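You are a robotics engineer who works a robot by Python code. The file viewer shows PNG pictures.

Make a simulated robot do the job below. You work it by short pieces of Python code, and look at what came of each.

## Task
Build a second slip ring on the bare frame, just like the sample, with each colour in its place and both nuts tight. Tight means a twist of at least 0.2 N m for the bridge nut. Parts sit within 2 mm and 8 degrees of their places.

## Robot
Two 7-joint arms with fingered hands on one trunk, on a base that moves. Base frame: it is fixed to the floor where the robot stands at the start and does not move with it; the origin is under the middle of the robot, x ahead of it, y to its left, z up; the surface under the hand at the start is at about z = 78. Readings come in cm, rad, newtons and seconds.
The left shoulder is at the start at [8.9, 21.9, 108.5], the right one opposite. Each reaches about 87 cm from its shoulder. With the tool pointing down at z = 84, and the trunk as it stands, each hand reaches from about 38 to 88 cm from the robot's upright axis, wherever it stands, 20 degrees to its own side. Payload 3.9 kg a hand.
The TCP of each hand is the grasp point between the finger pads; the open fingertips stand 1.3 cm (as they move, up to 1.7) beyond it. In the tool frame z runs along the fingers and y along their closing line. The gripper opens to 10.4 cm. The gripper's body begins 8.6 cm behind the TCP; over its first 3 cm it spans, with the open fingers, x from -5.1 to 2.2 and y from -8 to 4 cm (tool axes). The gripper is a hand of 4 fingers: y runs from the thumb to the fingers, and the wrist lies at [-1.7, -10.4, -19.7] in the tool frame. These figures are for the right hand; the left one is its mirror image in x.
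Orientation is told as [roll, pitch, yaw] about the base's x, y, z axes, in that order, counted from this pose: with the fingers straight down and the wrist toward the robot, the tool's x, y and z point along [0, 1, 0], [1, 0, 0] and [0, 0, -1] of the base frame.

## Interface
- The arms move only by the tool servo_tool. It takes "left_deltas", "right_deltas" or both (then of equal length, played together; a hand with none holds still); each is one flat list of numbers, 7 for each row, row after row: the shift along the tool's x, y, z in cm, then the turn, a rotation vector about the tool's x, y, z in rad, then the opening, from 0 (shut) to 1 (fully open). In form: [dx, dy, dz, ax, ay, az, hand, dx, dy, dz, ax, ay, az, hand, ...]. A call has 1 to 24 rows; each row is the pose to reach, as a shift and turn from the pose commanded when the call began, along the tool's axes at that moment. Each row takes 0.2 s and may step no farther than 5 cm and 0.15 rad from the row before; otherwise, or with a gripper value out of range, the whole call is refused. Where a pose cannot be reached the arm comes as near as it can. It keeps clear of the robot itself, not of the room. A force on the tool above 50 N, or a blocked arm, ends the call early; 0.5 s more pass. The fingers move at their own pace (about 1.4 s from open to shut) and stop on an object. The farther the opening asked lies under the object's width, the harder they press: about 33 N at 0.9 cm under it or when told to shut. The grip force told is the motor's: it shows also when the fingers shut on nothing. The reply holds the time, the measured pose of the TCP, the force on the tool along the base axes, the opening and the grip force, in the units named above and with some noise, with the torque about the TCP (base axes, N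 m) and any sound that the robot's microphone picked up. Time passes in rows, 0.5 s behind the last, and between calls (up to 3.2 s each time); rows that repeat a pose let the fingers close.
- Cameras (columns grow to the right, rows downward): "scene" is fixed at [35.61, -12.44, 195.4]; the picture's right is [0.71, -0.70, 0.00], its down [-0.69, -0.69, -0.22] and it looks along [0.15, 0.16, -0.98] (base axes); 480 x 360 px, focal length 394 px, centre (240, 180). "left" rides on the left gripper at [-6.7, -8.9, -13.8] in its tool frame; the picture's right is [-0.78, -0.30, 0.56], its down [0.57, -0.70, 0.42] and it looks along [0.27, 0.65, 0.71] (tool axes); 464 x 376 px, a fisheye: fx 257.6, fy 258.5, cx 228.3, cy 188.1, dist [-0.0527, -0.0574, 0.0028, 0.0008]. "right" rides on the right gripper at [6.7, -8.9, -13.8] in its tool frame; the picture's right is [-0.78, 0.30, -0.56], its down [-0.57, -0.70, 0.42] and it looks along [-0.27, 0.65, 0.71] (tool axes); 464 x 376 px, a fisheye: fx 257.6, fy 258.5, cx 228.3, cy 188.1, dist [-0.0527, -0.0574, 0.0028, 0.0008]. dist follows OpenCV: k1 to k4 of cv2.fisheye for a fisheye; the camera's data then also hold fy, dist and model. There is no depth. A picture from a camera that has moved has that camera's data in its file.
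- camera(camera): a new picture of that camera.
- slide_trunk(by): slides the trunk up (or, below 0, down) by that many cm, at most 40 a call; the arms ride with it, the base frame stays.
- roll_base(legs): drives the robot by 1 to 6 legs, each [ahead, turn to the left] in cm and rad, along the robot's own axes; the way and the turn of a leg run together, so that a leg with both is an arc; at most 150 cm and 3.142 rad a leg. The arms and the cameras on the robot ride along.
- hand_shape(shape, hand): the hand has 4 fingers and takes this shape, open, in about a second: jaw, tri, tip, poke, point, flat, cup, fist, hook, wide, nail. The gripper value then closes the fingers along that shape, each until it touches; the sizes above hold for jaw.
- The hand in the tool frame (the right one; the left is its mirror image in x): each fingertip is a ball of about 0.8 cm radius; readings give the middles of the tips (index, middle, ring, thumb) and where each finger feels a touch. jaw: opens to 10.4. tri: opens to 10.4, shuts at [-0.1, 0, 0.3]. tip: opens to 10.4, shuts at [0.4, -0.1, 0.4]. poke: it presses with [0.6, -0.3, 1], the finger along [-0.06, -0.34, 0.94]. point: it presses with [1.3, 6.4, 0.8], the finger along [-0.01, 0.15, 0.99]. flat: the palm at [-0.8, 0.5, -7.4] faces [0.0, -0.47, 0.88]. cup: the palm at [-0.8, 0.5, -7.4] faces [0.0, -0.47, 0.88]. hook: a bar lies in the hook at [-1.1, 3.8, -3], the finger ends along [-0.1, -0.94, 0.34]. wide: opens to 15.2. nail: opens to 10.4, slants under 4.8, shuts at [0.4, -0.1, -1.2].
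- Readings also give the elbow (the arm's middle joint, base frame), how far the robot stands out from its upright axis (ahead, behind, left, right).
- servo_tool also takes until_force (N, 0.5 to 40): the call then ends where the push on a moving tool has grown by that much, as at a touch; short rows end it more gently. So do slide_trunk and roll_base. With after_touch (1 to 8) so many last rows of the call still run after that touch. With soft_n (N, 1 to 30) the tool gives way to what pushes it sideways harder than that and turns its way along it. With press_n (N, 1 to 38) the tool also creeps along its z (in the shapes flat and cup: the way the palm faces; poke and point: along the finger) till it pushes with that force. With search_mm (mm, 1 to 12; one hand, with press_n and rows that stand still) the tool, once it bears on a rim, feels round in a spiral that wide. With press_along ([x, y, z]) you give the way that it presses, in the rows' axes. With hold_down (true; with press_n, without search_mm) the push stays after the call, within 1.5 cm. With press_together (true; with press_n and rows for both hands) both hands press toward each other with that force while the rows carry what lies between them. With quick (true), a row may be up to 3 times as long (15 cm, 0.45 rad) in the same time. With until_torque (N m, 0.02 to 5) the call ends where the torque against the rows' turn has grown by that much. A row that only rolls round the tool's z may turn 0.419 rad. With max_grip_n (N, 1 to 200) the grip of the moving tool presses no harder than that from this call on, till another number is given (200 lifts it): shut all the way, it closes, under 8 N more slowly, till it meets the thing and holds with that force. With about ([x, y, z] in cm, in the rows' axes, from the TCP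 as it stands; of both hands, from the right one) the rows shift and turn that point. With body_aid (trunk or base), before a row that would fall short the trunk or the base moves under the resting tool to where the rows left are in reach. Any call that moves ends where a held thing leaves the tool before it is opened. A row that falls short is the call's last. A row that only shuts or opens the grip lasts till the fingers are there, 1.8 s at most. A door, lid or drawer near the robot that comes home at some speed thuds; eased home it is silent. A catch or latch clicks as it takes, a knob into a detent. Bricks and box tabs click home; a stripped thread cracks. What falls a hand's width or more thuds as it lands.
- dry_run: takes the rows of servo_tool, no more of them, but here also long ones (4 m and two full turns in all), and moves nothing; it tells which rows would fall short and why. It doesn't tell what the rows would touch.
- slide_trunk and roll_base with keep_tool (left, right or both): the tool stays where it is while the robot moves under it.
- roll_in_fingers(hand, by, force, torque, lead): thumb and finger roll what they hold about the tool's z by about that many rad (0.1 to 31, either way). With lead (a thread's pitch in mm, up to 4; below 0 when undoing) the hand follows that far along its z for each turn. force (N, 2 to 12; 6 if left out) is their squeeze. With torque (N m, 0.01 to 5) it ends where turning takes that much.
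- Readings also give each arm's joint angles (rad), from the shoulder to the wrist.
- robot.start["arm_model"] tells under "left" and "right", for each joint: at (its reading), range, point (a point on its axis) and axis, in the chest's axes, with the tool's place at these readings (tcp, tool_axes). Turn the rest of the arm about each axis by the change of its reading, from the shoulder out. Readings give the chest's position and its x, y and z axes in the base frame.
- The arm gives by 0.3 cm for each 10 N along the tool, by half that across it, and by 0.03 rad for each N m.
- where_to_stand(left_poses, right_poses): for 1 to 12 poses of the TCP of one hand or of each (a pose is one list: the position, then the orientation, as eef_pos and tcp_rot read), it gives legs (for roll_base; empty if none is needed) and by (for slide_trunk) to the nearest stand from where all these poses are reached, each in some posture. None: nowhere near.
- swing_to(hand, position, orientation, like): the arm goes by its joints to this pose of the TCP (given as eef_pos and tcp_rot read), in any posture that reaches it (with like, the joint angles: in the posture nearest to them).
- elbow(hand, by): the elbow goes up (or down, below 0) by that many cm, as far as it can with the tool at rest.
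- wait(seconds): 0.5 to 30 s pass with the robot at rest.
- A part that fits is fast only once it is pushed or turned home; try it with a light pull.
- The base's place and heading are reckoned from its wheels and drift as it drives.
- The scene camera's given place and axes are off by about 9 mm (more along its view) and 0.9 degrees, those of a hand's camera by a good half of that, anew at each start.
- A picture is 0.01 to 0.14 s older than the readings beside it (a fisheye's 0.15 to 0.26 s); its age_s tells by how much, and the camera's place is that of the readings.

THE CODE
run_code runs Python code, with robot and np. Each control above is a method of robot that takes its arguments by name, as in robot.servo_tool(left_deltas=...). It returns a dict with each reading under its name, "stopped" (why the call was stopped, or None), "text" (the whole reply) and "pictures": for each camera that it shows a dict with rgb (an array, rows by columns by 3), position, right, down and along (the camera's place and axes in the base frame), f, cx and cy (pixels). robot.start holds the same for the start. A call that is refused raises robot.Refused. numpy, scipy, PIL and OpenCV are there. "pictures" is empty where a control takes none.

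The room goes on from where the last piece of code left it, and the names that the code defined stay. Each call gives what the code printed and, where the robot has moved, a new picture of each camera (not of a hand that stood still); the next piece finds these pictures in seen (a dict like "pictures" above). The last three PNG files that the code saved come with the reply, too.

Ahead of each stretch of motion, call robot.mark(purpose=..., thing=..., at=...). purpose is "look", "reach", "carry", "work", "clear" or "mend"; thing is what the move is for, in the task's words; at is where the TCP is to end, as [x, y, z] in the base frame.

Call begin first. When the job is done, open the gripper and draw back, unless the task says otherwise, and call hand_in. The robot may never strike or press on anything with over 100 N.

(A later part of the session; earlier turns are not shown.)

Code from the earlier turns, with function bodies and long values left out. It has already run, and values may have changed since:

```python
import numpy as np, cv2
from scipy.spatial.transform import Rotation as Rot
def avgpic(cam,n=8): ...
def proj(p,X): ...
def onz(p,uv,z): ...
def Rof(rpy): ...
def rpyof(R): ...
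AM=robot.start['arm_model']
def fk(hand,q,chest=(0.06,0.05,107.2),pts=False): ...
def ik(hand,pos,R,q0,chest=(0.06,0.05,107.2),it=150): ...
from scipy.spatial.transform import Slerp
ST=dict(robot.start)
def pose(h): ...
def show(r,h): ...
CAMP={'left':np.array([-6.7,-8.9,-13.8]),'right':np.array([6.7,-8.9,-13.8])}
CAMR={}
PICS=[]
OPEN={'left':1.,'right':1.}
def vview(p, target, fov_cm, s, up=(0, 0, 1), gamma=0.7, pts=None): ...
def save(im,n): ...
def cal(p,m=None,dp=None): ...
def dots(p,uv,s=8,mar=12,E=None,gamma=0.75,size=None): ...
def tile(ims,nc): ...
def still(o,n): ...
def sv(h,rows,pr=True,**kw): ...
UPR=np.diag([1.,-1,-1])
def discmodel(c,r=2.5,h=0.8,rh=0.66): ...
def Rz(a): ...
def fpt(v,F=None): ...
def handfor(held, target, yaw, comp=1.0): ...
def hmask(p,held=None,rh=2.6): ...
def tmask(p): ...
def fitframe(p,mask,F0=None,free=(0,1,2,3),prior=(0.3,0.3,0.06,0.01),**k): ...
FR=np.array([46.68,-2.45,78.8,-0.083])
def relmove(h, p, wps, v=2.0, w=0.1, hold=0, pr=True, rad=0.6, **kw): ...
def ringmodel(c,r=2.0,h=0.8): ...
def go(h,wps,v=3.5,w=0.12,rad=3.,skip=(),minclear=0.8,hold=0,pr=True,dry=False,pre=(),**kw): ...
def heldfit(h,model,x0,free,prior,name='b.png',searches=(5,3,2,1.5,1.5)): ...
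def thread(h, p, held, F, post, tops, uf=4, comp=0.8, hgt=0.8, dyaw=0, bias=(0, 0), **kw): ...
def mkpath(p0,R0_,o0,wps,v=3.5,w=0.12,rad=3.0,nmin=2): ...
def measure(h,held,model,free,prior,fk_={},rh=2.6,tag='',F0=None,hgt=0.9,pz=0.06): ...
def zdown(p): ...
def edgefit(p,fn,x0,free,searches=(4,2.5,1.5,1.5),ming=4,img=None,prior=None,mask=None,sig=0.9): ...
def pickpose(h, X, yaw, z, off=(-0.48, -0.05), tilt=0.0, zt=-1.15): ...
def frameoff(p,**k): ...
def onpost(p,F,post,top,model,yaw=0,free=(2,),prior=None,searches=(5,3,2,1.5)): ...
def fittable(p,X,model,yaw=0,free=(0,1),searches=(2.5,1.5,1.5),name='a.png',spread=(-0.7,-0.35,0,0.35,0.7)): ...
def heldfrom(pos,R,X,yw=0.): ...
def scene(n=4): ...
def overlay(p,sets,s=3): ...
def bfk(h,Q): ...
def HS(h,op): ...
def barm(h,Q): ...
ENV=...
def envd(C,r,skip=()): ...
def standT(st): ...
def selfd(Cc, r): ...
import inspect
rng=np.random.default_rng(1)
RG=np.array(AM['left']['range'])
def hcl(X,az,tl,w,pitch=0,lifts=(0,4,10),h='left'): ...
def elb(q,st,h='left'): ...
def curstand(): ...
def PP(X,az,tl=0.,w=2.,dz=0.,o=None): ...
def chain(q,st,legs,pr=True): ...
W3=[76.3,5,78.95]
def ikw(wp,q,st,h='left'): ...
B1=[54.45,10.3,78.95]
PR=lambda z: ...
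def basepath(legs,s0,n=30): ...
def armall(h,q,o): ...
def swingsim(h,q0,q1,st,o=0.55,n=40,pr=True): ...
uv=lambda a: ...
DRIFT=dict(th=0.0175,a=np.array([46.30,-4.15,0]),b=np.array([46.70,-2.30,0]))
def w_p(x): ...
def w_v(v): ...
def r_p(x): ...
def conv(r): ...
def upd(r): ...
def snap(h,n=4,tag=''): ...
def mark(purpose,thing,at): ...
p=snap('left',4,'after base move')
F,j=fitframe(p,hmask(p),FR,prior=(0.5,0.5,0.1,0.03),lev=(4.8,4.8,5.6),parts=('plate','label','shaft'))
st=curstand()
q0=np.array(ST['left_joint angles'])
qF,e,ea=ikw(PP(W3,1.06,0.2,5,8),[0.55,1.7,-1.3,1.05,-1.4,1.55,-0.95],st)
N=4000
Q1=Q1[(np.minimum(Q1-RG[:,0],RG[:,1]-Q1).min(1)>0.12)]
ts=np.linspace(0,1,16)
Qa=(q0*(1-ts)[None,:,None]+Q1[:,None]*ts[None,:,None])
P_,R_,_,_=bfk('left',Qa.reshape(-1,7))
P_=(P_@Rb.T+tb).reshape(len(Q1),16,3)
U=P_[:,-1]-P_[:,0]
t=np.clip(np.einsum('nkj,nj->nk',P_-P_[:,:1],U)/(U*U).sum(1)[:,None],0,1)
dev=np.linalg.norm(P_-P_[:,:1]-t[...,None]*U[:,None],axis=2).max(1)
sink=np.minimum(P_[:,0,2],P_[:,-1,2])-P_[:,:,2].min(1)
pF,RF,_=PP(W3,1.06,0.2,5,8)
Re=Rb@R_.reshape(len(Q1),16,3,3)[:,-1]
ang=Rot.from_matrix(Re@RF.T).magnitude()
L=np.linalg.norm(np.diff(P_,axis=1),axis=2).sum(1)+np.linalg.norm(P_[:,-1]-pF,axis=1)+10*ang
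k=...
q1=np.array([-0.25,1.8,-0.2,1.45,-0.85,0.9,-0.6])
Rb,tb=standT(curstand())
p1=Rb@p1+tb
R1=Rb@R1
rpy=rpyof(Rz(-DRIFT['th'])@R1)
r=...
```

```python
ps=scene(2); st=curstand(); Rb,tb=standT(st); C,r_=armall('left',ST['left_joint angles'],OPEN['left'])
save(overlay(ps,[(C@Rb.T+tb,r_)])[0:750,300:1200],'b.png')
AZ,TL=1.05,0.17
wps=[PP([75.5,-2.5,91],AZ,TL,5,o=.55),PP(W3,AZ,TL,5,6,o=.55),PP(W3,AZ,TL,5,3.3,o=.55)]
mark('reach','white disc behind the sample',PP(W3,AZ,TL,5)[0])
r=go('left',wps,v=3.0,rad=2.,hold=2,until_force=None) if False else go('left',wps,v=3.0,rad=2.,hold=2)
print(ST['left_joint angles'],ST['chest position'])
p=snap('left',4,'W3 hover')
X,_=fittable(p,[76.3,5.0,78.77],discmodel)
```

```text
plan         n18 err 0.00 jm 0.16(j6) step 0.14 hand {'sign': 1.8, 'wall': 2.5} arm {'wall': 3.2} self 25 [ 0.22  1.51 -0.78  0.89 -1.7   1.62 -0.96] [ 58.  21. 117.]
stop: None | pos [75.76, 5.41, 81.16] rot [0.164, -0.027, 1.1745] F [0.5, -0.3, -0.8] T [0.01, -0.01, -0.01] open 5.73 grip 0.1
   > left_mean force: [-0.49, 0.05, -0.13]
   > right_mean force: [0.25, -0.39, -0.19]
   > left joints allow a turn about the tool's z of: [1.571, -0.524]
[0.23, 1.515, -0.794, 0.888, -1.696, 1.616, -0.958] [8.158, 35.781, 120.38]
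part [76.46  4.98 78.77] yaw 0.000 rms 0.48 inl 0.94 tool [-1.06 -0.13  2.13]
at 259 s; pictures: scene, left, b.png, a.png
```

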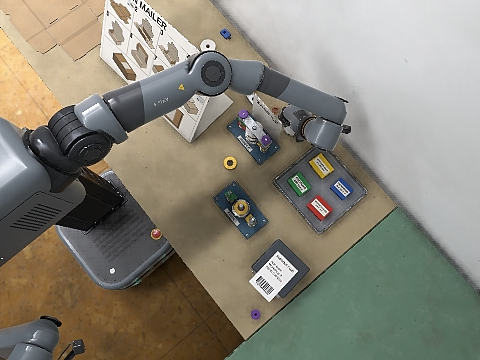

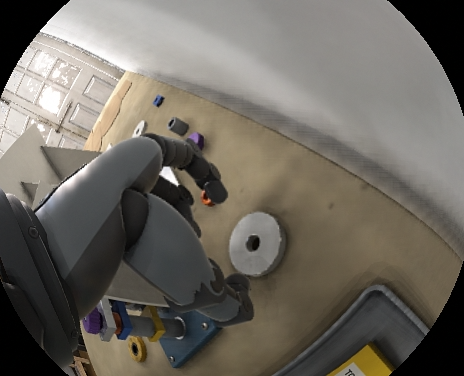

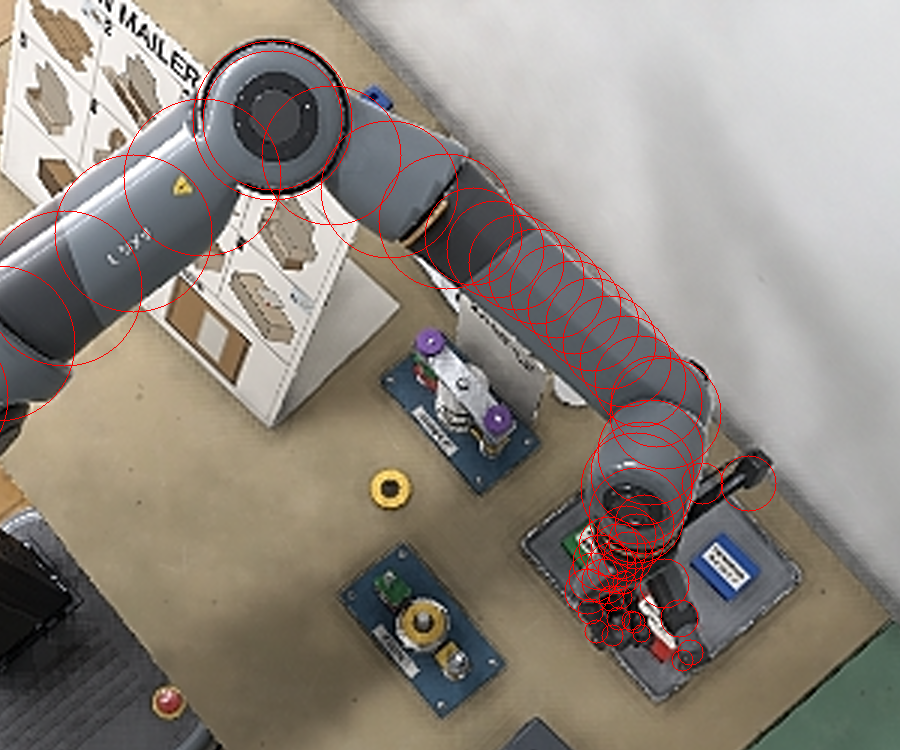

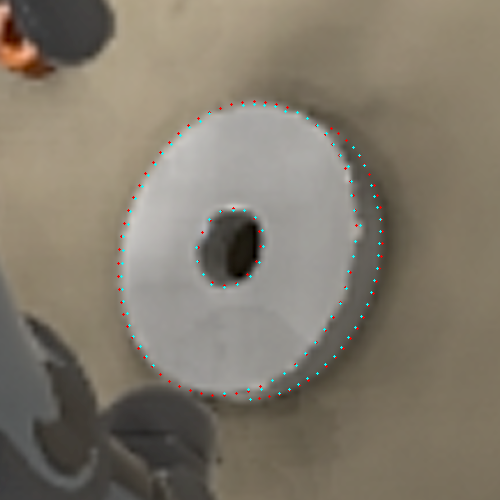

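```python
q=zdown(p)
for fr in ((0,1),(0,1,2),(0,1,2,3,4)):
    x,i=edgefit(q,discmodel(q),[*(UPR@X),0,0,0],fr,searches=(2,1.5,1.5),mask=tmask(p)); print((UPR@x[:3]).round(2),x[3:5].round(3),'rms %.2f inl %.2f'%(i['rms'],i['inl']),i['sd'].round(3))
save(dots(q,i['uv'],size=600,mar=12,E=i['E']),'a.png')
# earlier disc hovers for comparison
for k,pp in enumerate(PICS):
    if 'hover' in pp['tag'] and pp['tag'][0]=='W': print(k,pp['tag'],pp['cam'],pp['pos'].round(2))
print(p['tips'],p['pos'],p['read'])
```

```text
[76.46  4.98 78.77] [0. 0.] rms 0.48 inl 0.94 [0.017 0.016]
[76.39  5.15 78.52] [0. 0.] rms 0.33 inl 0.96 [0.024 0.049 0.067]
[76.4   5.14 78.53] [-0.002 -0.006] rms 0.32 inl 0.95 [0.033 0.078 0.109 0.016 0.016]
Traceback (most recent call last):
  File "code128", line 7, in <module>
    if 'hover' in pp['tag'] and pp['tag'][0]=='W': print(k,pp['tag'],pp['cam'],pp['pos'].round(2))
                  ~~^^^^^^^
KeyError: 'tag'
at 259 s; pictures: a.png
```

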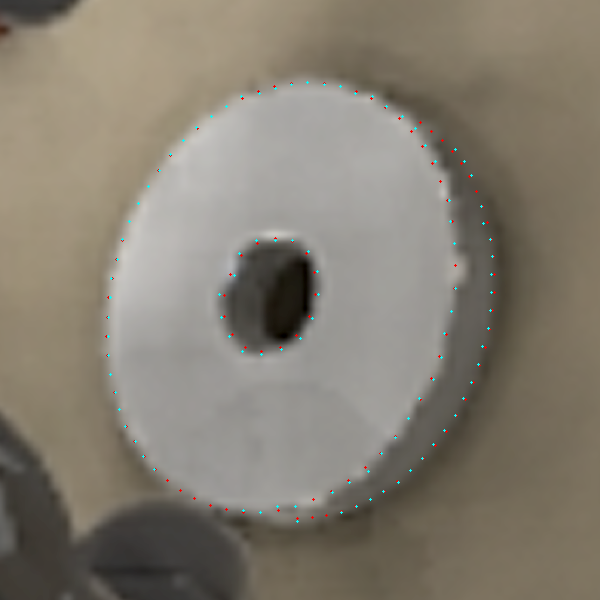

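```python
for k,pp in enumerate(PICS):
    t=pp.get('tag','')
    if 'pos' in pp and 'cam' in pp and (t[:1]=='W' or 'disc' in t): print(k,t,pp['cam'],pp['pos'].round(2))
print(p['tips'],p['pos'],p['read'])
for k,pp in enumerate(PICS[:-1]):
    t=pp.get('tag','')
    if 'pos' in pp and t[:1]=='W' and 'hover' in t:
        X0=pp['pos']+[0,0,0]; X0[2]=78.77
        try:
            Xk,_=fittable(pp,X0,discmodel,name='c.png'); q=zdown(pp)
            x,i=edgefit(q,discmodel(q),[*(UPR@Xk),0,0,0],(0,1,2),searches=(2,1.5,1.5),mask=tmask(pp)); print('   ',k,(UPR@x[:3]).round(2),'rms %.2f'%i['rms'])
        except Exception as e: print(k,e)
import os
if os.path.exists('c.png'): os.remove('c.png')
```

```text
3 W2 hover left [44.75 20.99 95.14]
4 W2 hover left [41.21 36.4  83.2 ]
5 W2 down left [40.6  36.2  79.06]
6 W2 shut left [40.39 36.23 78.91]
7 W2 down tri left [40.81 35.98 79.16]
8 W2 lifted left [40.75 35.96 79.28]
9 W2 lifted left [40.73 35.94 82.01]
10 W2 shut left [40.83 35.34 79.33]
11 W2 lifted left [40.84 35.35 81.81]
12 W2 left [40.9  35.36 80.81]
13 W2 left [38.81 36.05 80.01]
14 W2 left [38.7  36.19 78.74]
15 W2 left [38.67 36.14 77.65]
16 W2 lifted left [38.52 36.2  80.34]
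43 W4 hover right [30.34 -4.49 80.98]
47 W4 released right [46.92 -2.98 84.68]
53 W5 hover right [ 29.32 -17.02  80.5 ]
66 W5 hover 2 right [ 29.44 -16.86  80.54]
69 W5 released right [46.87 -2.99 84.78]
70 W5 released 2 right [46.87 -2.99 84.78]
71 W5 released 2 right [46.87 -2.99 84.78]
72 W5 released 3 right [46.87 -2.99 84.77]
86 W3 hover left [75.85  5.31 81.05]
[[-1.05  3.51 -0.47]
 [ 1.11 -0.35 -4.55]
 [ 3.06 -0.59 -5.38]
 [-0.02 -3.67 -0.67]] [75.85106868  5.30735173 81.04811327] [75.76  5.41 81.16]
part [45.61 23.16 78.77] yaw 0.000 rms 0.38 inl 0.83 tool [ 1.96 -5.77 15.37]
    3 [38.41 18.06 89.99] rms 0.32
part [40.48 35.87 78.77] yaw 0.000 rms 0.40 inl 0.85 tool [-0.55 -0.75  4.43]
    4 [40.56 35.92 78.59] rms 0.40
part [30.23 -4.21 78.77] yaw 0.000 rms 0.37 inl 0.98 tool [ 0.28 -0.07  2.21]
    43 [30.28 -4.24 78.68] rms 0.35
part [ 29.06 -16.58  78.77] yaw 0.000 rms 0.54 inl 0.97 tool [ 0.45 -0.24  1.73]
    53 [ 29.24 -16.69  78.46] rms 0.30
part [ 29.18 -16.3   78.77] yaw 0.000 rms 0.41 inl 0.94 tool [ 0.58 -0.24  1.76]
    66 [ 29.28 -16.37  78.59] rms 0.31
at 259 s; pictures: none, as the robot has not moved
```

```python
def grabdisc2(h,p,X,thing,R=None,gn=6):
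    t=p['tips']; mid=(t[0]+t[3])/2; c_=np.array([mid[0]+0.08,mid[1]+0.12,mid[2]]); Rg=p['R'] if R is None else R
    pg=np.array([X[0],X[1],78.55-mid[2]])-Rg@c_; o=OPEN[h]
    mark('reach',thing,pg-[0,0,0.8])
    r=relmove(h,p,[(pg+[0,0,1.2],Rg,o),(pg,Rg,o)],v=1.0,pr=False,rad=0.3); print('down',r[h+'_eef_pos'],pg.round(2),r[h+'_contact_force'],r.get(h+'_touch'))
    if r.get(h+'_touch') and r[h+'_contact_force'][2]>3: return r
    r=sv(h,still(o,5),press_n=6)
    if r[h+'_eef_pos'][2]>pg[2]+0.1: return r
    rows=[]
    for z in (0.15,0.3,0.42,0.45,0.45,0.45,0.45): rows+=[0,0,z,0,0,0,0]
    return sv(h,rows,max_grip_n=gn)
X=np.array([76.42,5.06,78.77])
r=grabdisc2('left',p,X,'white disc behind the sample')
if r['left_gripper_force']>3:
    pos,R=pose('left'); x0=heldfrom(pos,R,X); print(x0.round(2))
    p2,HELD=heldfit('left',discmodel,x0,(0,1,2,3,4),(0.3,0.3,0.1,0.05,0.05,1))
```

```text
down [75.851, 5.341, 78.72] [75.91  5.24 78.63] [0.1, 0.1, -0.5] None
stop: None | pos [75.833, 5.221, 78.42] rot [0.161, -0.026, 1.1765] F [-0.4, -0.4, 5.3] T [-0.05, -0.08, -0.06] open 5.66 grip 0.0
   > left_mean force: [0.19, -0.15, 3.86]
   > left_touch: [[-1.43, 3.4, 0.26], -, -, [-0.48, -3.41, 0.3]]
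   > right_mean force: [0.01, 0.09, -0.14]
   > left joints allow a turn about the tool's z of: [1.571, -0.349]
   tips [[-1.0, 3.45, -0.68], [1.11, -0.35, -4.55], [3.06, -0.59, -5.38], [-0.02, -3.67, -0.67]]
stop: None | pos [75.601, 5.307, 77.92] rot [0.164, -0.025, 1.1755] F [0.8, -1.2, 2.2] T [-0.03, 0.01, -0.04] open 4.43 grip 6.0
   > left_mean force: [-0.27, -0.74, 1.92]
   > left_touch: [[-0.86, 2.38, -1.1], -, -, [-0.19, -2.56, -1.1]]
   > right_mean force: [0.06, -0.18, -0.15]
   > left joints allow a turn about the tool's z of: [1.571, -0.524]
   tips [[-1.08, 2.92, -1.18], [1.04, -0.36, -5.43], [2.99, -0.64, -6.26], [0.11, -3.14, -1.33]]
[-0.7   0.11 -0.98  0.03 -0.16 -2.75]
held [-0.575  0.084 -0.955  0.035 -0.157 -2.748] rms 0.34 inl 0.96
at 263 s; pictures: scene, left, b.png
```

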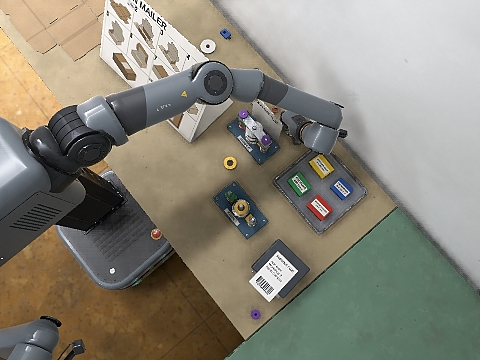

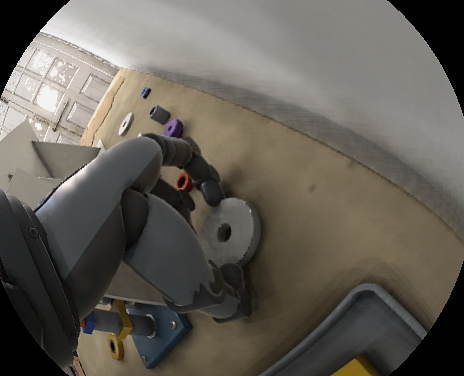

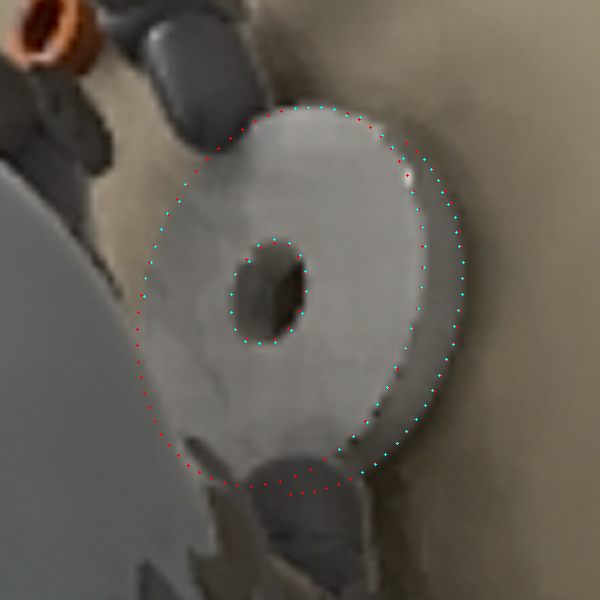

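```python
def dseg(P,a,b):
    u=b-a; t=np.clip((P-a)@u/(u@u),0,1); return np.linalg.norm(P-a-t[...,None]*u,axis=-1)
ENV['posts']=lambda P:np.minimum(dseg(P,fpt([0,5,0]),fpt([0,5,9.2])),dseg(P,fpt([0,-5,0]),fpt([0,-5,9.2])))-0.4
def carry2(h,held,tgt,yaw,thing,via,v=3.0,rad=1.5,fr=None,**k):
    p1,R1=handfor(held,fpt(tgt),yaw); p0,R0_=pose(h)
    if not k.get('dry'): mark('carry',thing,p1-[0,0,3.2])
    P=[p0]+[np.array(a,float) for a in via]; d=np.cumsum([np.linalg.norm(P[i+1]-P[i]) for i in range(len(via))]); Rm=Slerp([0,1],Rot.from_matrix([R0_,R1]))
    fr=fr or [min(1,d[i]/d[-1]) for i in range(len(via))]
    wps=[(P[i+1],Rm(fr[i]).as_matrix(),0) for i in range(len(via))]+[(p1+[0,0,1.3],R1,0),(p1,R1,0)]
    return go(h,wps,v=v,rad=rad,pre=(0.5,1.3,2.2),skip=('frame',),**k)
def release(h,o,thing,dz=0.25,n=3):
    p,R=pose(h); mark('clear',thing,[p[0],p[1],90.])
    return sv(h,[*(R.T@[0,0,dz]),0,0,0,o]*n,pr=False)
_HS0=HS
GAP={'left':None}
def sim(h,path,q,st,skip=()):
    Rb,tb=standT(st); rg=np.array(AM[h]['range']); Qs=[]; er=[]; dh={}
    q=np.array(q,float); q00=q.copy()
    for p,R,o in path:
        q,e,ea=ik(h,(p-tb)@Rb,Rb.T@R,q,(0,0,0)); Qs.append(q); er.append(e+20*ea)
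        C,r=HS(h,o*10.4 if o>0.02 else ST[h+'_opening']+0.4)
        for k,d in envd(C@R.T+p,r,skip).items(): dh[k]=min(dh.get(k,99),d)
    Qs=np.array(Qs); C,r,_,_=barm(h,Qs); da={k:d.min() for k,d in envd(C@Rb.T+tb,r).items()}
    ds=selfd(C[:,4:],r[4:]).min(); J=np.minimum(Qs-rg[:,0],rg[:,1]-Qs); stp=np.abs(np.diff(np.r_[q00[None],Qs],axis=0)).max()
    return dict(q=q,Q=Qs,err=max(er),hand=dh,arm=da,self=ds,jm=J.min(),jj=int(J.min(0).argmin())+1,step=stp,n=len(path),elb=elb(q,st,h))
via=[[75.8,3.5,84.5],[74,-3.5,90],[62,-5,91.5],[50,-2.5,91.5]]
carry2('left',HELD,[0,0,9.95],0.15,'white disc',via,fr=[0,0.1,0.55,0.95],dry=True)
```

```text
plan         n20 err 0.00 jm 0.15(j6) step 0.17 hand {'sign': 1.6, 'sample': 3.0, 'tray': 2.8, 'wall': 2.5} arm {'wall': 3.2} self 25 [ 0.48  1.57 -0.8   2.04 -2.06  1.85 -0.78] [ 58.  18. 120.]
every row is in reach
left fingertips at the last pose, as now bent (base frame): [[49.2, -4.1, 88.9], [45.6, -3.2, 93.3], [45.1, -1.5, 94.4], [43.1, -3.9, 89.0]]
at 263 s; pictures: scene
```

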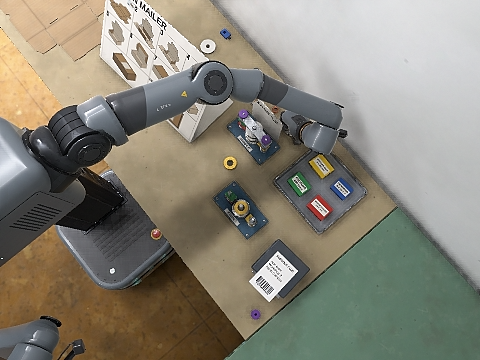

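```python
r=carry2('left',HELD,[0,0,9.95],0.15,'white disc',via,fr=[0,0.1,0.55,0.95],hold=2)
print(ST['left_joint angles'])
p,HELD,F=measure('left',HELD,discmodel,(0,1,2,3,4),(0.3,0.3,0.1,0.1,0.1),fk_=dict(lev=(4.8,4.8,5.6),parts=('plate','label','shaft','postL','postR')),tag='W3 over shaft',pz=0.1)
```

```text
plan         n22 err 0.00 jm 0.15(j6) step 0.17 hand {'sign': 1.6, 'sample': 3.0, 'tray': 2.8, 'wall': 2.5} arm {'wall': 3.2} self 25 [ 0.48  1.57 -0.8   2.04 -2.06  1.85 -0.78] [ 58.  18. 120.]
stop: None | pos [46.623, -1.351, 87.71] rot [0.16, -0.032, 0.1445] F [0.4, 0.2, -1.0] T [0.01, 0.01, 0.0] open 4.38 grip 6.0
   > left_mean force: [0.52, 0.19, -0.36]
   > left_touch: [[-0.84, 2.4, -0.97], -, -, [-0.3, -2.46, -1.01]]
   > right_mean force: [0.14, -0.14, -0.26]
   > left joints allow a turn about the tool's z of: [1.571, -4.887]
[0.478, 1.581, -0.813, 2.042, -2.053, 1.834, -0.787]
held [-0.658  0.001 -0.946  0.023 -0.173 -2.748] rms 0.30 inl 0.90 | frame [46.747 -2.25  78.861 -0.081] prior [46.7  -2.34 78.86 -0.08] rms 0.43 inl 0.97
   part top in frame [-0.04  0.01  9.65] bottom [-0.03  0.01  8.75] axis [-0.013  0.007  1.   ] yaw rel -0.952
at 267 s; pictures: scene, left, a.png
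```

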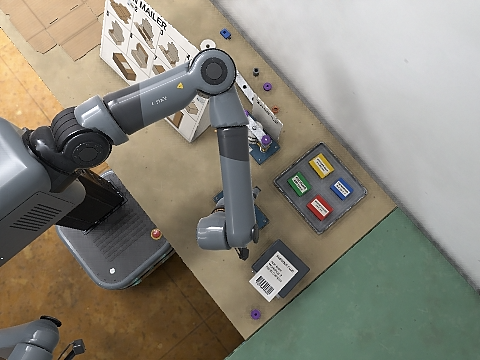

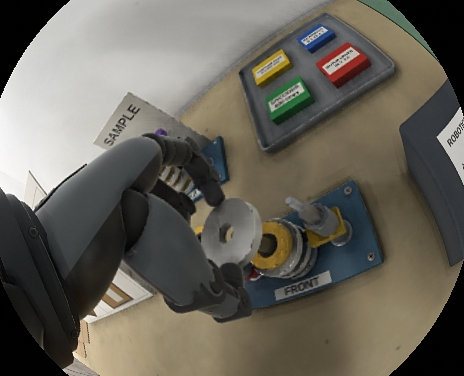

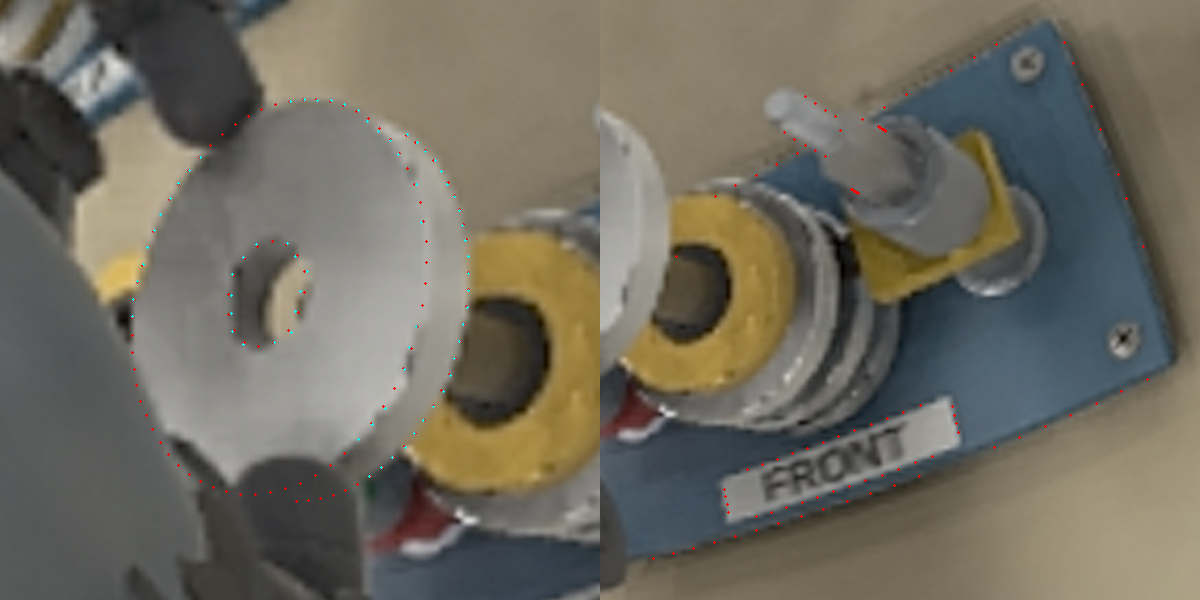

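```python
r=thread('left',p,HELD,F,0,[9.35,9.0,8.6,8.1,7.5,6.9,6.6])
if not r['stopped']:
    r=release('left',0.56,'white disc',n=4); show(r,'left')
    p2=snap('left',2,'W3 released')
    save(onpost(p2,FR,0,5.65,discmodel),'a.png')
```

```text
stop: None | pos [46.946, -1.486, 84.73] rot [0.167, -0.026, 0.1435] F [-0.6, 0.7, -0.5] T [-0.02, -0.01, -0.02] open 4.28 grip 6.1
   > left_touch: [[-0.66, 2.39, -0.44], -, -, [-0.62, -2.59, -0.44]]
   > left joints allow a turn about the tool's z of: [1.571, -4.189]
   tips [[-0.95, 2.79, -1.17], [1.12, -0.29, -5.66], [2.98, -0.53, -6.34], [-0.06, -2.92, -1.25]]
stop: None | pos [46.705, -1.47, 84.96] rot [0.167, -0.026, 0.1435] F [0.4, -1.0, 0.0] T [0.01, 0.0, -0.01] open 5.79 grip 0.1
   > left_mean force: [0.07, -0.07, -0.31]
   > right_mean force: [0.2, -0.08, -0.14]
   > left joints allow a turn about the tool's z of: [1.571, -3.491]
top in frame [0.   0.   6.01] tilt [0. 0.] yaw 0.080 rms 0.32 inl 0.77
at 270 s; pictures: scene, left, a.png
```

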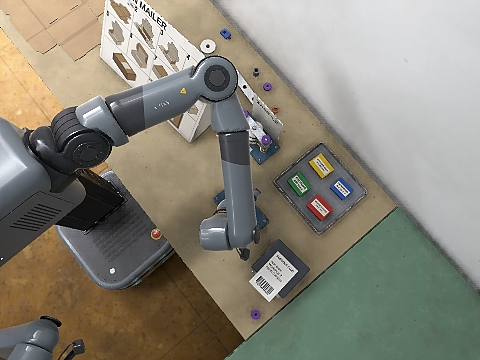

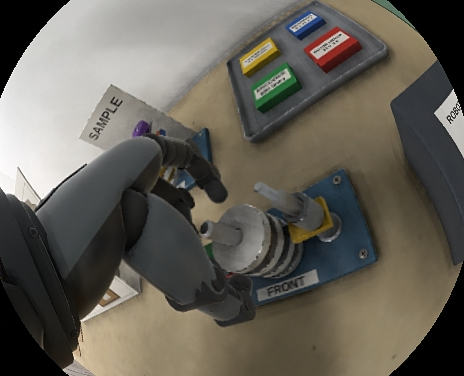

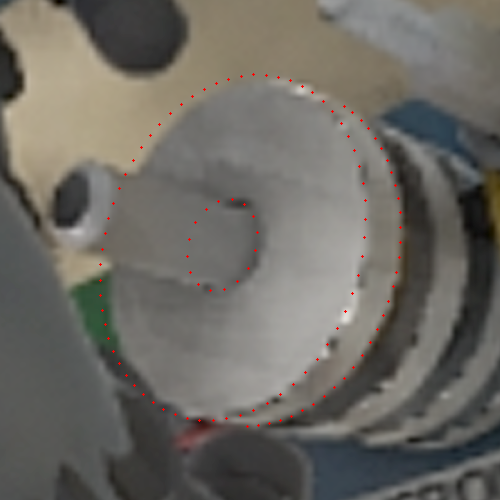

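```python
p2=snap('left',3,'W3 released 2'); F2=frameoff(p2,lev=(4.8,5.6,5.6),parts=('plate','label','postR')); print(F2.round(2)); save(onpost(p2,F2,0,5.65,discmodel),'a.png')
for az in np.arange(-0.6,1.7,0.2):
    print(round(az,1),[(tl,round(float(hcl(B1,az,tl,3.9,lifts=(0,3,6,10))[0]),1),hcl(B1,az,tl,3.9,lifts=(0,3,6,10))[5][:3]) for tl in (-0.1,0,0.1)])
```

```text
[46.78 -2.14 78.88 -0.08]
top in frame [0.   0.   5.72] tilt [0. 0.] yaw 0.082 rms 0.50 inl 0.82
-0.6 [(-0.1, 1.4, 'sam'), (0, 1.5, 'sam'), (0.1, 1.5, 'sam')]
-0.4 [(-0.1, 1.0, 'sam'), (0, 1.0, 'sam'), (0.1, 1.1, 'sam')]
-0.2 [(-0.1, 0.8, 'sam'), (0, 0.8, 'sam'), (0.1, 0.8, 'sam')]
0.0 [(-0.1, 0.7, 'sam'), (0, 0.7, 'sam'), (0.1, 0.7, 'sam')]
0.2 [(-0.1, 0.8, 'sam'), (0, 0.8, 'sam'), (0.1, 0.8, 'sam')]
0.4 [(-0.1, 1.1, 'sam'), (0, 1.1, 'sam'), (0.1, 1.1, 'sam')]
0.6 [(-0.1, 1.6, 'sam'), (0, 1.5, 'sam'), (0.1, 1.2, 'fra')]
0.8 [(-0.1, 1.4, 'fra'), (0, 1.2, 'fra'), (0.1, 1.2, 'fra')]
1.0 [(-0.1, 1.2, 'fra'), (0, 1.4, 'fra'), (0.1, 1.7, 'fra')]
1.2 [(-0.1, 1.5, 'fra'), (0, 1.9, 'fra'), (0.1, 2.4, 'fra')]
1.4 [(-0.1, 2.0, 'fra'), (0, 2.7, 'fra'), (0.1, 2.9, 'sam')]
1.6 [(-0.1, 2.0, 'fra'), (0, 2.4, 'sam'), (0.1, 1.6, 'sam')]
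at 270 s; pictures: a.png
```

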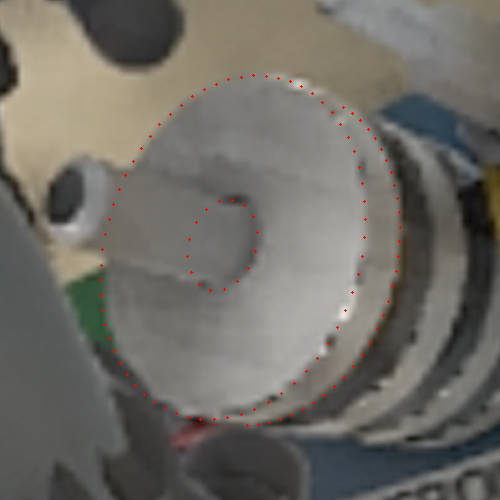

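```python
def grab(h,p,X,yaw,zt=77.68,off=(-0.48,-0.05),gn=6,press=True,thing='',tilt=0.):
    pg,Rg=pickpose(h,X,yaw,zt+0.2,off,tilt); o=OPEN[h]
    mark('reach',thing,[pg[0],pg[1],zt])
    mid=pg.copy(); mid[2]=max(pg[2]+0.5*(p['pos'][2]-pg[2]),min(p['pos'][2],pg[2]+1.4))
    r=relmove(h,p,[(mid,Rg,o),(pg,Rg,o)],v=1.0,pr=False,rad=0.3)
    print('down',r[h+'_eef_pos'],r[h+'_contact_force'],r.get(h+'_touch'))
    if r.get(h+'_touch') and abs(r[h+'_contact_force'][2])>6: return r
    if press: r=sv(h,still(o,3)+still(0,6),press_n=3,max_grip_n=gn,press_along=[float(a) for a in Rg.T@[0,0,-1.]])
    else: r=sv(h,still(0,5),max_grip_n=gn)
    if r[h+'_gripper_force']<gn*0.6: r=sv(h,still(0,3),max_grip_n=gn)
    return r
p0,R0_=pose('left'); YAW=1.5
ph,Rh=pickpose('left',B1,YAW,80.6,(-0.4,0.05))
wps=[(np.array([p0[0],p0[1],91.0]),R0_,0.55),(np.array([ph[0]-1,ph[1]-2,91.5]),Rof([0,0,1.25]),0.46),(ph+[0,0,5],Rh,0.46),(ph,Rh,0.46)]
go('left',wps,v=3.0,rad=1.5,skip=('frame',),dry=True)
s=sim('left',mkpath(p0,R0_,0.55,wps,3.0,0.12,1.5),ST['left_joint angles'],curstand())
path=mkpath(p0,R0_,0.55,wps,3.0,0.12,1.5); print([round(float(envd(HS('left',o*10.4)[0]@R.T+pp,HS('left',o*10.4)[1])['frame']),1) for pp,R,o in path])
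```

```text
plan         n18 err 0.00 jm 0.14(j6) step 0.09 hand {'posts': 2.2} arm {} self 23 [ 0.17  1.8  -0.97  1.79 -1.42  1.39  0.06] [ 59.  23. 125.]
every row is in reach
left fingertips at the last pose, as now bent (base frame): [[55.1, 11.8, 81.1], [52.7, 8.1, 85.4], [50.7, 7.9, 86.1], [53.6, 4.5, 81.2]]
[0.6, 2.4, 3.3, 3.0, 2.8, 2.7, 2.8, 2.9, 3.1, 3.5, 4.2, 5.1, 5.0, 4.0, 3.5, 3.5, 3.3, 3.3]
at 270 s; pictures: scene
```

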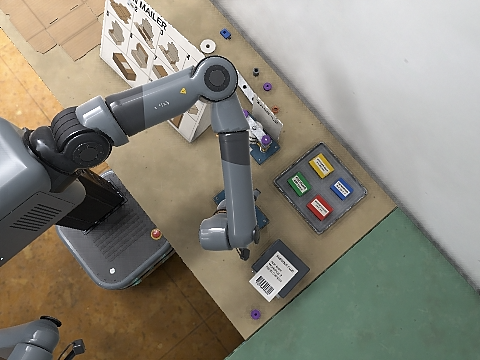

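```python
mark('reach','brass ring',[ph[0],ph[1],77.7])
r=go('left',wps,v=3.0,rad=1.5,skip=('frame',),hold=2)
p=snap('left',4,'B1 hover')
X,_=fittable(p,[54.45,10.3,78.77],ringmodel)
```

```text
plan         n20 err 0.00 jm 0.14(j6) step 0.09 hand {'posts': 2.2} arm {} self 23 [ 0.17  1.8  -0.97  1.79 -1.42  1.39  0.06] [ 59.  23. 125.]
stop: None | pos [54.04, 10.31, 80.62] rot [0.002, -0.003, 1.5025] F [0.3, 0.0, -0.9] T [0.0, 0.0, -0.01] open 4.77 grip 0.1
   > left_mean force: [0.42, -0.03, -0.17]
   > right_mean force: [-0.35, 0.03, 0.01]
   > left joints allow a turn about the tool's z of: [2.094, -3.491]
part [54.49 10.39 78.77] yaw 0.000 rms 0.42 inl 0.78 tool [-0.51  0.09  1.69]
at 275 s; pictures: scene, left, a.png
```

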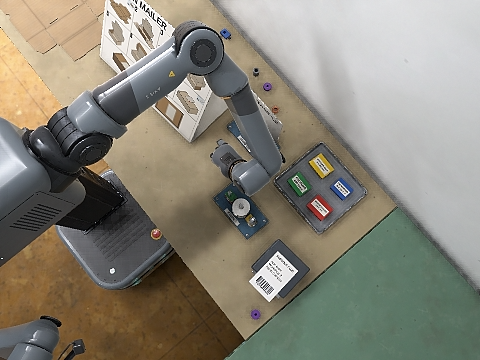

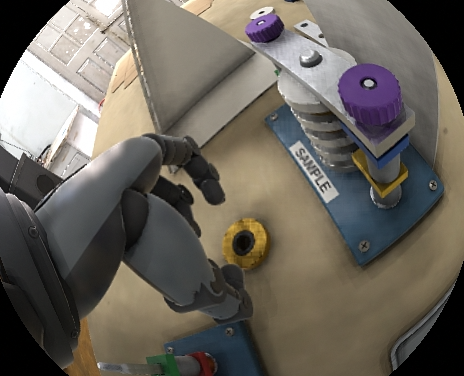

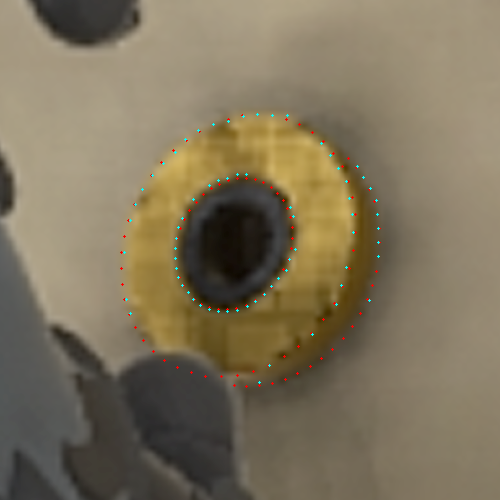

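```python
PSAMPLE=p
r=grab('left',p,X,YAW,zt=77.68,off=(-0.4,0.05),gn=6,thing='brass ring')
if r['left_gripper_force']>3:
    pos,R=pose('left'); x0=heldfrom(pos,R,X); print(x0.round(2))
    p2,HELD=heldfit('left',ringmodel,x0,(0,1,2,3,4),(0.3,0.3,0.1,0.05,0.05,1))
```

```text
down [54.09, 10.311, 78.09] [0.2, 0.4, -0.8] None
stop: None | pos [54.1, 10.341, 77.53] rot [0.001, 0.008, 1.5015] F [0.8, -0.6, 3.2] T [-0.01, -0.01, 0.04] open 3.48 grip 6.1
   > left_mean force: [0.23, -0.12, 1.54]
   > left_touch: [[-0.84, 1.86, -1.1], -, -, [-0.01, -1.96, -1.18]]
   > right_mean force: [-0.16, -0.09, -0.08]
   > left joints allow a turn about the tool's z of: [1.92, -3.665]
   tips [[-0.91, 2.41, -1.22], [1.1, -0.12, -5.74], [2.99, -0.46, -6.37], [0.04, -2.73, -1.34]]
[-0.38  0.07 -1.24 -0.01 -0.   -3.07]
held [-0.335 -0.057 -1.261 -0.01   0.004 -3.072] rms 0.36 inl 0.81
at 279 s; pictures: scene, left, b.png
```

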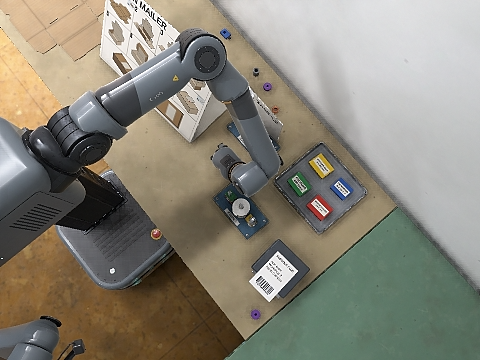

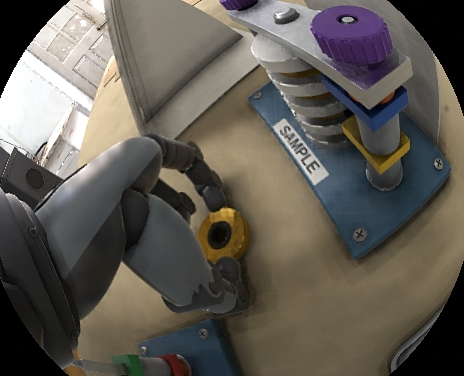

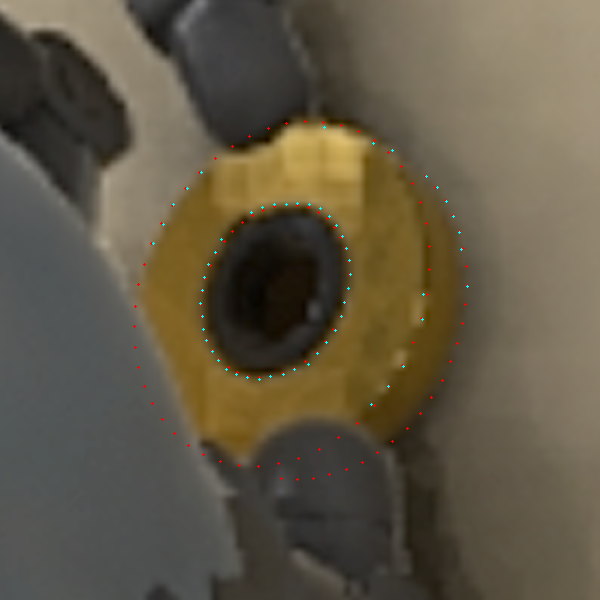

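```python
H0=HELD.copy(); H0[2]=-1.1; H0[3]=-0.04
via=[[54.1,10.2,86],[52.5,7,91.5],[48,-0.5,91.5]]
r=carry2('left',H0,[0,0,10.05],0.15,'brass ring',via,fr=[0,0.3,0.95],hold=2)
p,HELD,F=measure('left',H0,ringmodel,(0,1,2,3,4),(0.3,0.3,0.15,0.1,0.1),fk_=dict(lev=(4.8,5.6,5.6),parts=('plate','label','shaft','postL','postR')),rh=2.1,tag='B1 over shaft',pz=0.1)
```

```text
plan         n22 err 0.00 jm 0.34(j4) step 0.09 hand {'posts': 2.7} arm {} self 23 [ 0.35  1.69 -0.71  2.14 -2.06  1.65 -0.68] [ 58.  20. 123.]
stop: None | pos [46.504, -1.983, 87.6] rot [-0.004, 0.039, 0.1485] F [-0.4, -0.6, 0.0] T [0.03, 0.02, -0.01] open 3.36 grip 6.0
   > left_mean force: [-0.2, -0.37, -0.97]
   > left_touch: [[-0.77, 1.81, -0.92], -, -, [0.04, -2.15, -0.5]]
   > right_mean force: [-0.11, 0.29, -0.26]
   > left joints allow a turn about the tool's z of: [3.316, -4.189]
held [-0.338 -0.165 -1.063 -0.052 -0.004 -3.072] rms 0.41 inl 0.89 | frame [46.737 -2.238 78.849 -0.081] prior [46.7  -2.34 78.88 -0.08] rms 0.36 inl 0.99
   part top in frame [-0.29 -0.19  9.84] bottom [-0.27 -0.2   8.94] axis [-0.015  0.003  1.   ] yaw rel -1.273
at 283 s; pictures: scene, left, a.png
```

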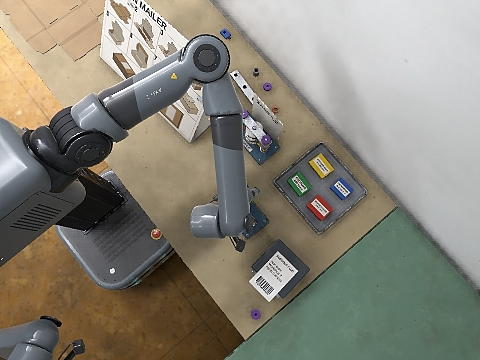

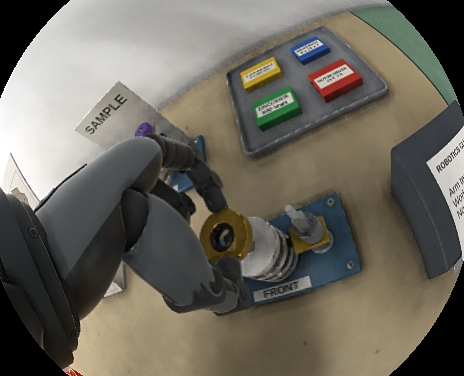

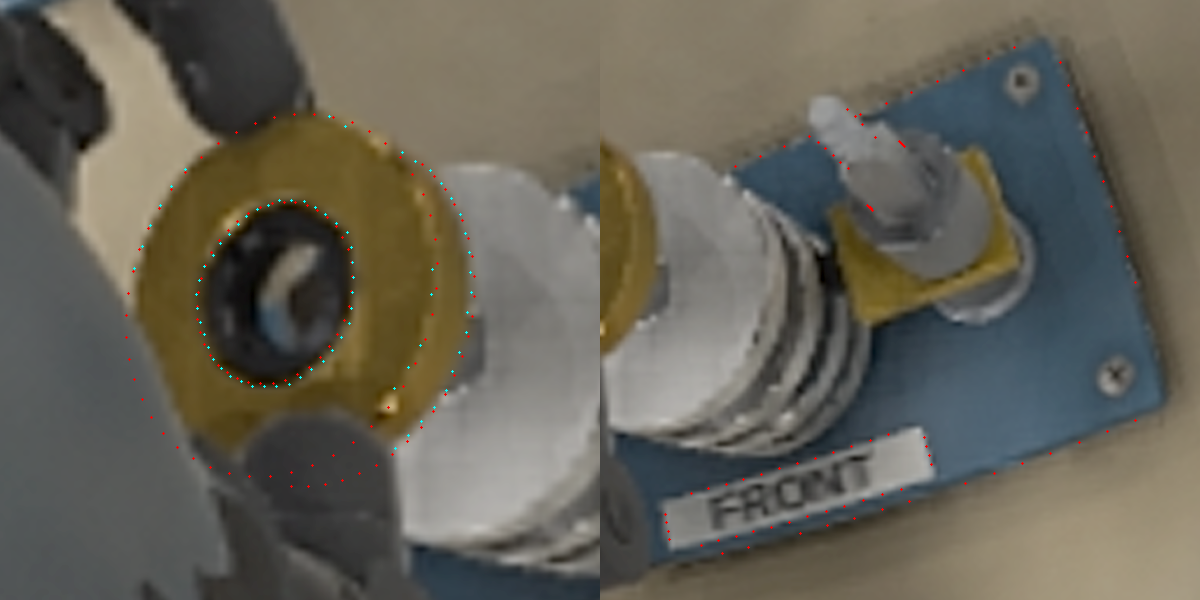

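```python
r=thread('left',p,HELD,F,0,[9.7,9.5,9.2,8.8,8.3,7.7,7.1,6.75])
if not r['stopped']:
    r=release('left',0.47,'brass ring',n=4); show(r,'left')
    p2=snap('left',2,'B1 released'); F2=frameoff(p2,lev=(4.8,6.4,5.6),parts=('plate','label','postR')); print(F2.round(2))
    save(onpost(p2,F2,0,6.45,ringmodel),'a.png')
```

```text
stop: None | pos [46.802, -1.828, 84.72] rot [0.004, 0.045, 0.1475] F [-1.3, -1.3, 0.4] T [0.04, 0.03, 0.02] open 3.34 grip 6.1
   > left_touch: [[-0.68, 1.85, -0.92], -, -, [0.14, -2.08, -0.54]]
   > left joints allow a turn about the tool's z of: [3.316, -4.189]
   tips [[-0.89, 2.32, -1.18], [1.1, -0.12, -5.74], [2.97, -0.48, -6.48], [-0.14, -2.64, -1.18]]
stop: None | pos [46.854, -1.927, 84.86] rot [0.003, 0.045, 0.1475] F [0.2, 0.6, -0.4] T [0.03, -0.03, 0.01] open 4.84 grip 0.0
   > left_mean force: [-0.27, 0.1, -0.24]
   > right_mean force: [-0.09, -0.05, -0.26]
   > left joints allow a turn about the tool's z of: [3.316, -4.189]
[46.77 -2.27 78.84 -0.08]
top in frame [0.  0.  6.5] tilt [0. 0.] yaw 0.081 rms 0.49 inl 0.68
at 287 s; pictures: scene, left, a.png
```

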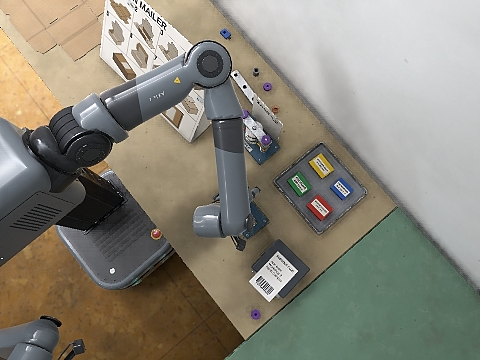

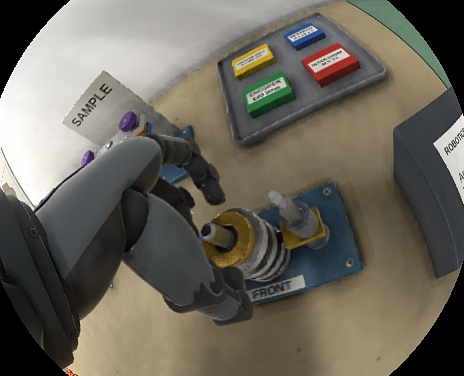

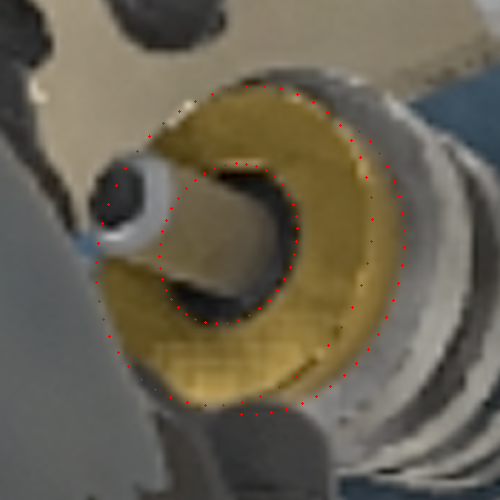

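```python
print([(i,PICS[i]['tag']) for i in range(85,len(PICS))])
ps=scene(12)
def wallview(c,w0,ry=(-30,60),rz=(78,120),s=10):
    Y,Z=np.meshgrid(np.arange(ry[1],ry[0],-1/s),np.arange(rz[1],rz[0],-1/s)); Xw=np.stack([w0+0.08*Y,Y,Z],-1).reshape(-1,3)
    uv=proj(c,Xw).astype(np.float32); g=c['rgb'].astype(np.float32).mean(2)
    im=cv2.remap(g,uv[:,0].reshape(Y.shape),uv[:,1].reshape(Y.shape),cv2.INTER_CUBIC)
    return im
ims=[]
for c in (ps,cal(PICS[86]),cal(PICS[88]),cal(PICS[85])):
    im=wallview(c,86.2,s=8); hp=cv2.GaussianBlur(im,(0,0),1.2)-cv2.GaussianBlur(im,(0,0),14); ims.append(np.clip(128+hp*16,0,255).astype(np.uint8))
save(tile(ims,2),'a.png')
```

```text
[(85, 'after base move'), (86, 'W3 hover'), (87, 'held'), (88, 'W3 over shaft'), (89, 'W3 released'), (90, 'W3 released 2'), (91, 'B1 hover'), (92, 'held'), (93, 'B1 over shaft'), (94, 'B1 released')]
at 287 s; pictures: a.png
```

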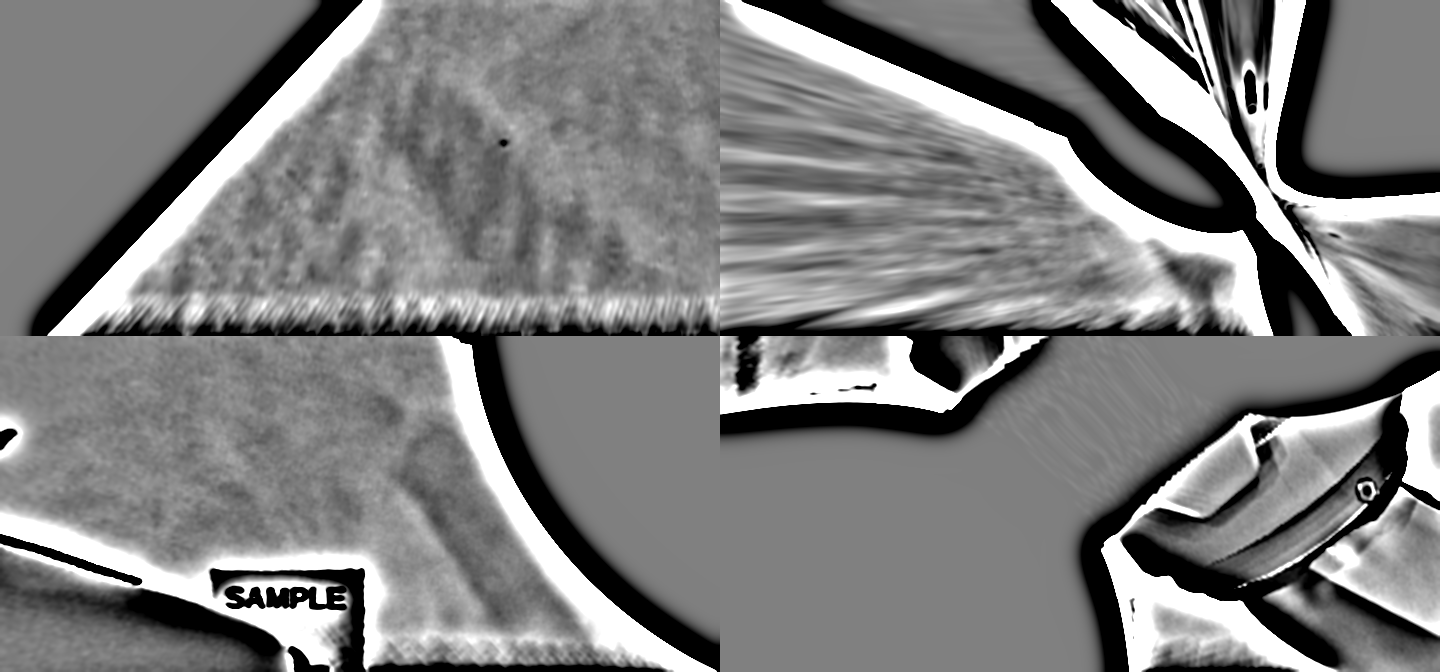

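```python
c=cal(PICS[85]); a=onz(c,uv((457,241)),77.97)[0]; print('green bench far corner',a.round(1),'rel. to table back edge',(a[0]-0.08*a[1]).round(2))
Cn=np.array([a[0]+1.5,a[1]-1.5]); L=[]
for i,pp in enumerate(PICS):
    if 'pos' not in pp or 'cam' not in pp: continue
    c=cal(pp); Pz=np.array([[*Cn,z] for z in (82,90,98)]); u=proj(c,Pz); d=(Pz-c['position'])@c['along']
    m=hmask(pp) if 'tips' in pp else None
    ok=(d>0).all() and (u[:,0]>5).all() and (u[:,0]<458).all() and (u[:,1]>5).all() and (u[:,1]<370).all() and (np.hypot(u[:,0]-228,u[:,1]-188)<232).all()
    if ok: L.append(i); print(i,pp['cam'],c['position'].round(1),u[1].round(0))
ims=[vview(cal(PICS[i]),[*Cn,90],(16,34),12,gamma=1.0) for i in L[:12]]
save(tile(ims,6),'a.png')
```

```text
green bench far corner [ 77.7 -92.   78. ] rel. to table back edge 85.07
1 right [ 45.7 -18.6 129.5] [363. 298.]
31 right [ 45.7 -18.4 142.4] [334. 306.]
40 right [ 39.5  10.7 102.6] [429. 226.]
41 right [40.1 11.1 98.9] [433. 218.]
42 right [40.1 10.8 99. ] [433. 218.]
48 right [19.7 11.6 94.9] [441. 210.]
49 right [19.6 11.3 91.7] [444. 207.]
50 right [ 39.    1.7 102.5] [424. 208.]
51 right [39.3  1.6 99.6] [431. 205.]
52 right [39.3  1.7 99.7] [431. 205.]
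53 right [ 19.8 -10.3  94.6] [442. 222.]
66 right [ 19.9 -10.1  94.6] [441. 223.]
83 right [ 40.1  11.  102.7] [426. 220.]
84 right [40.2 11.4 99. ] [432. 215.]
85 left [ 32.4  -2.4 109.4] [130.  63.]
at 287 s; pictures: a.png
```

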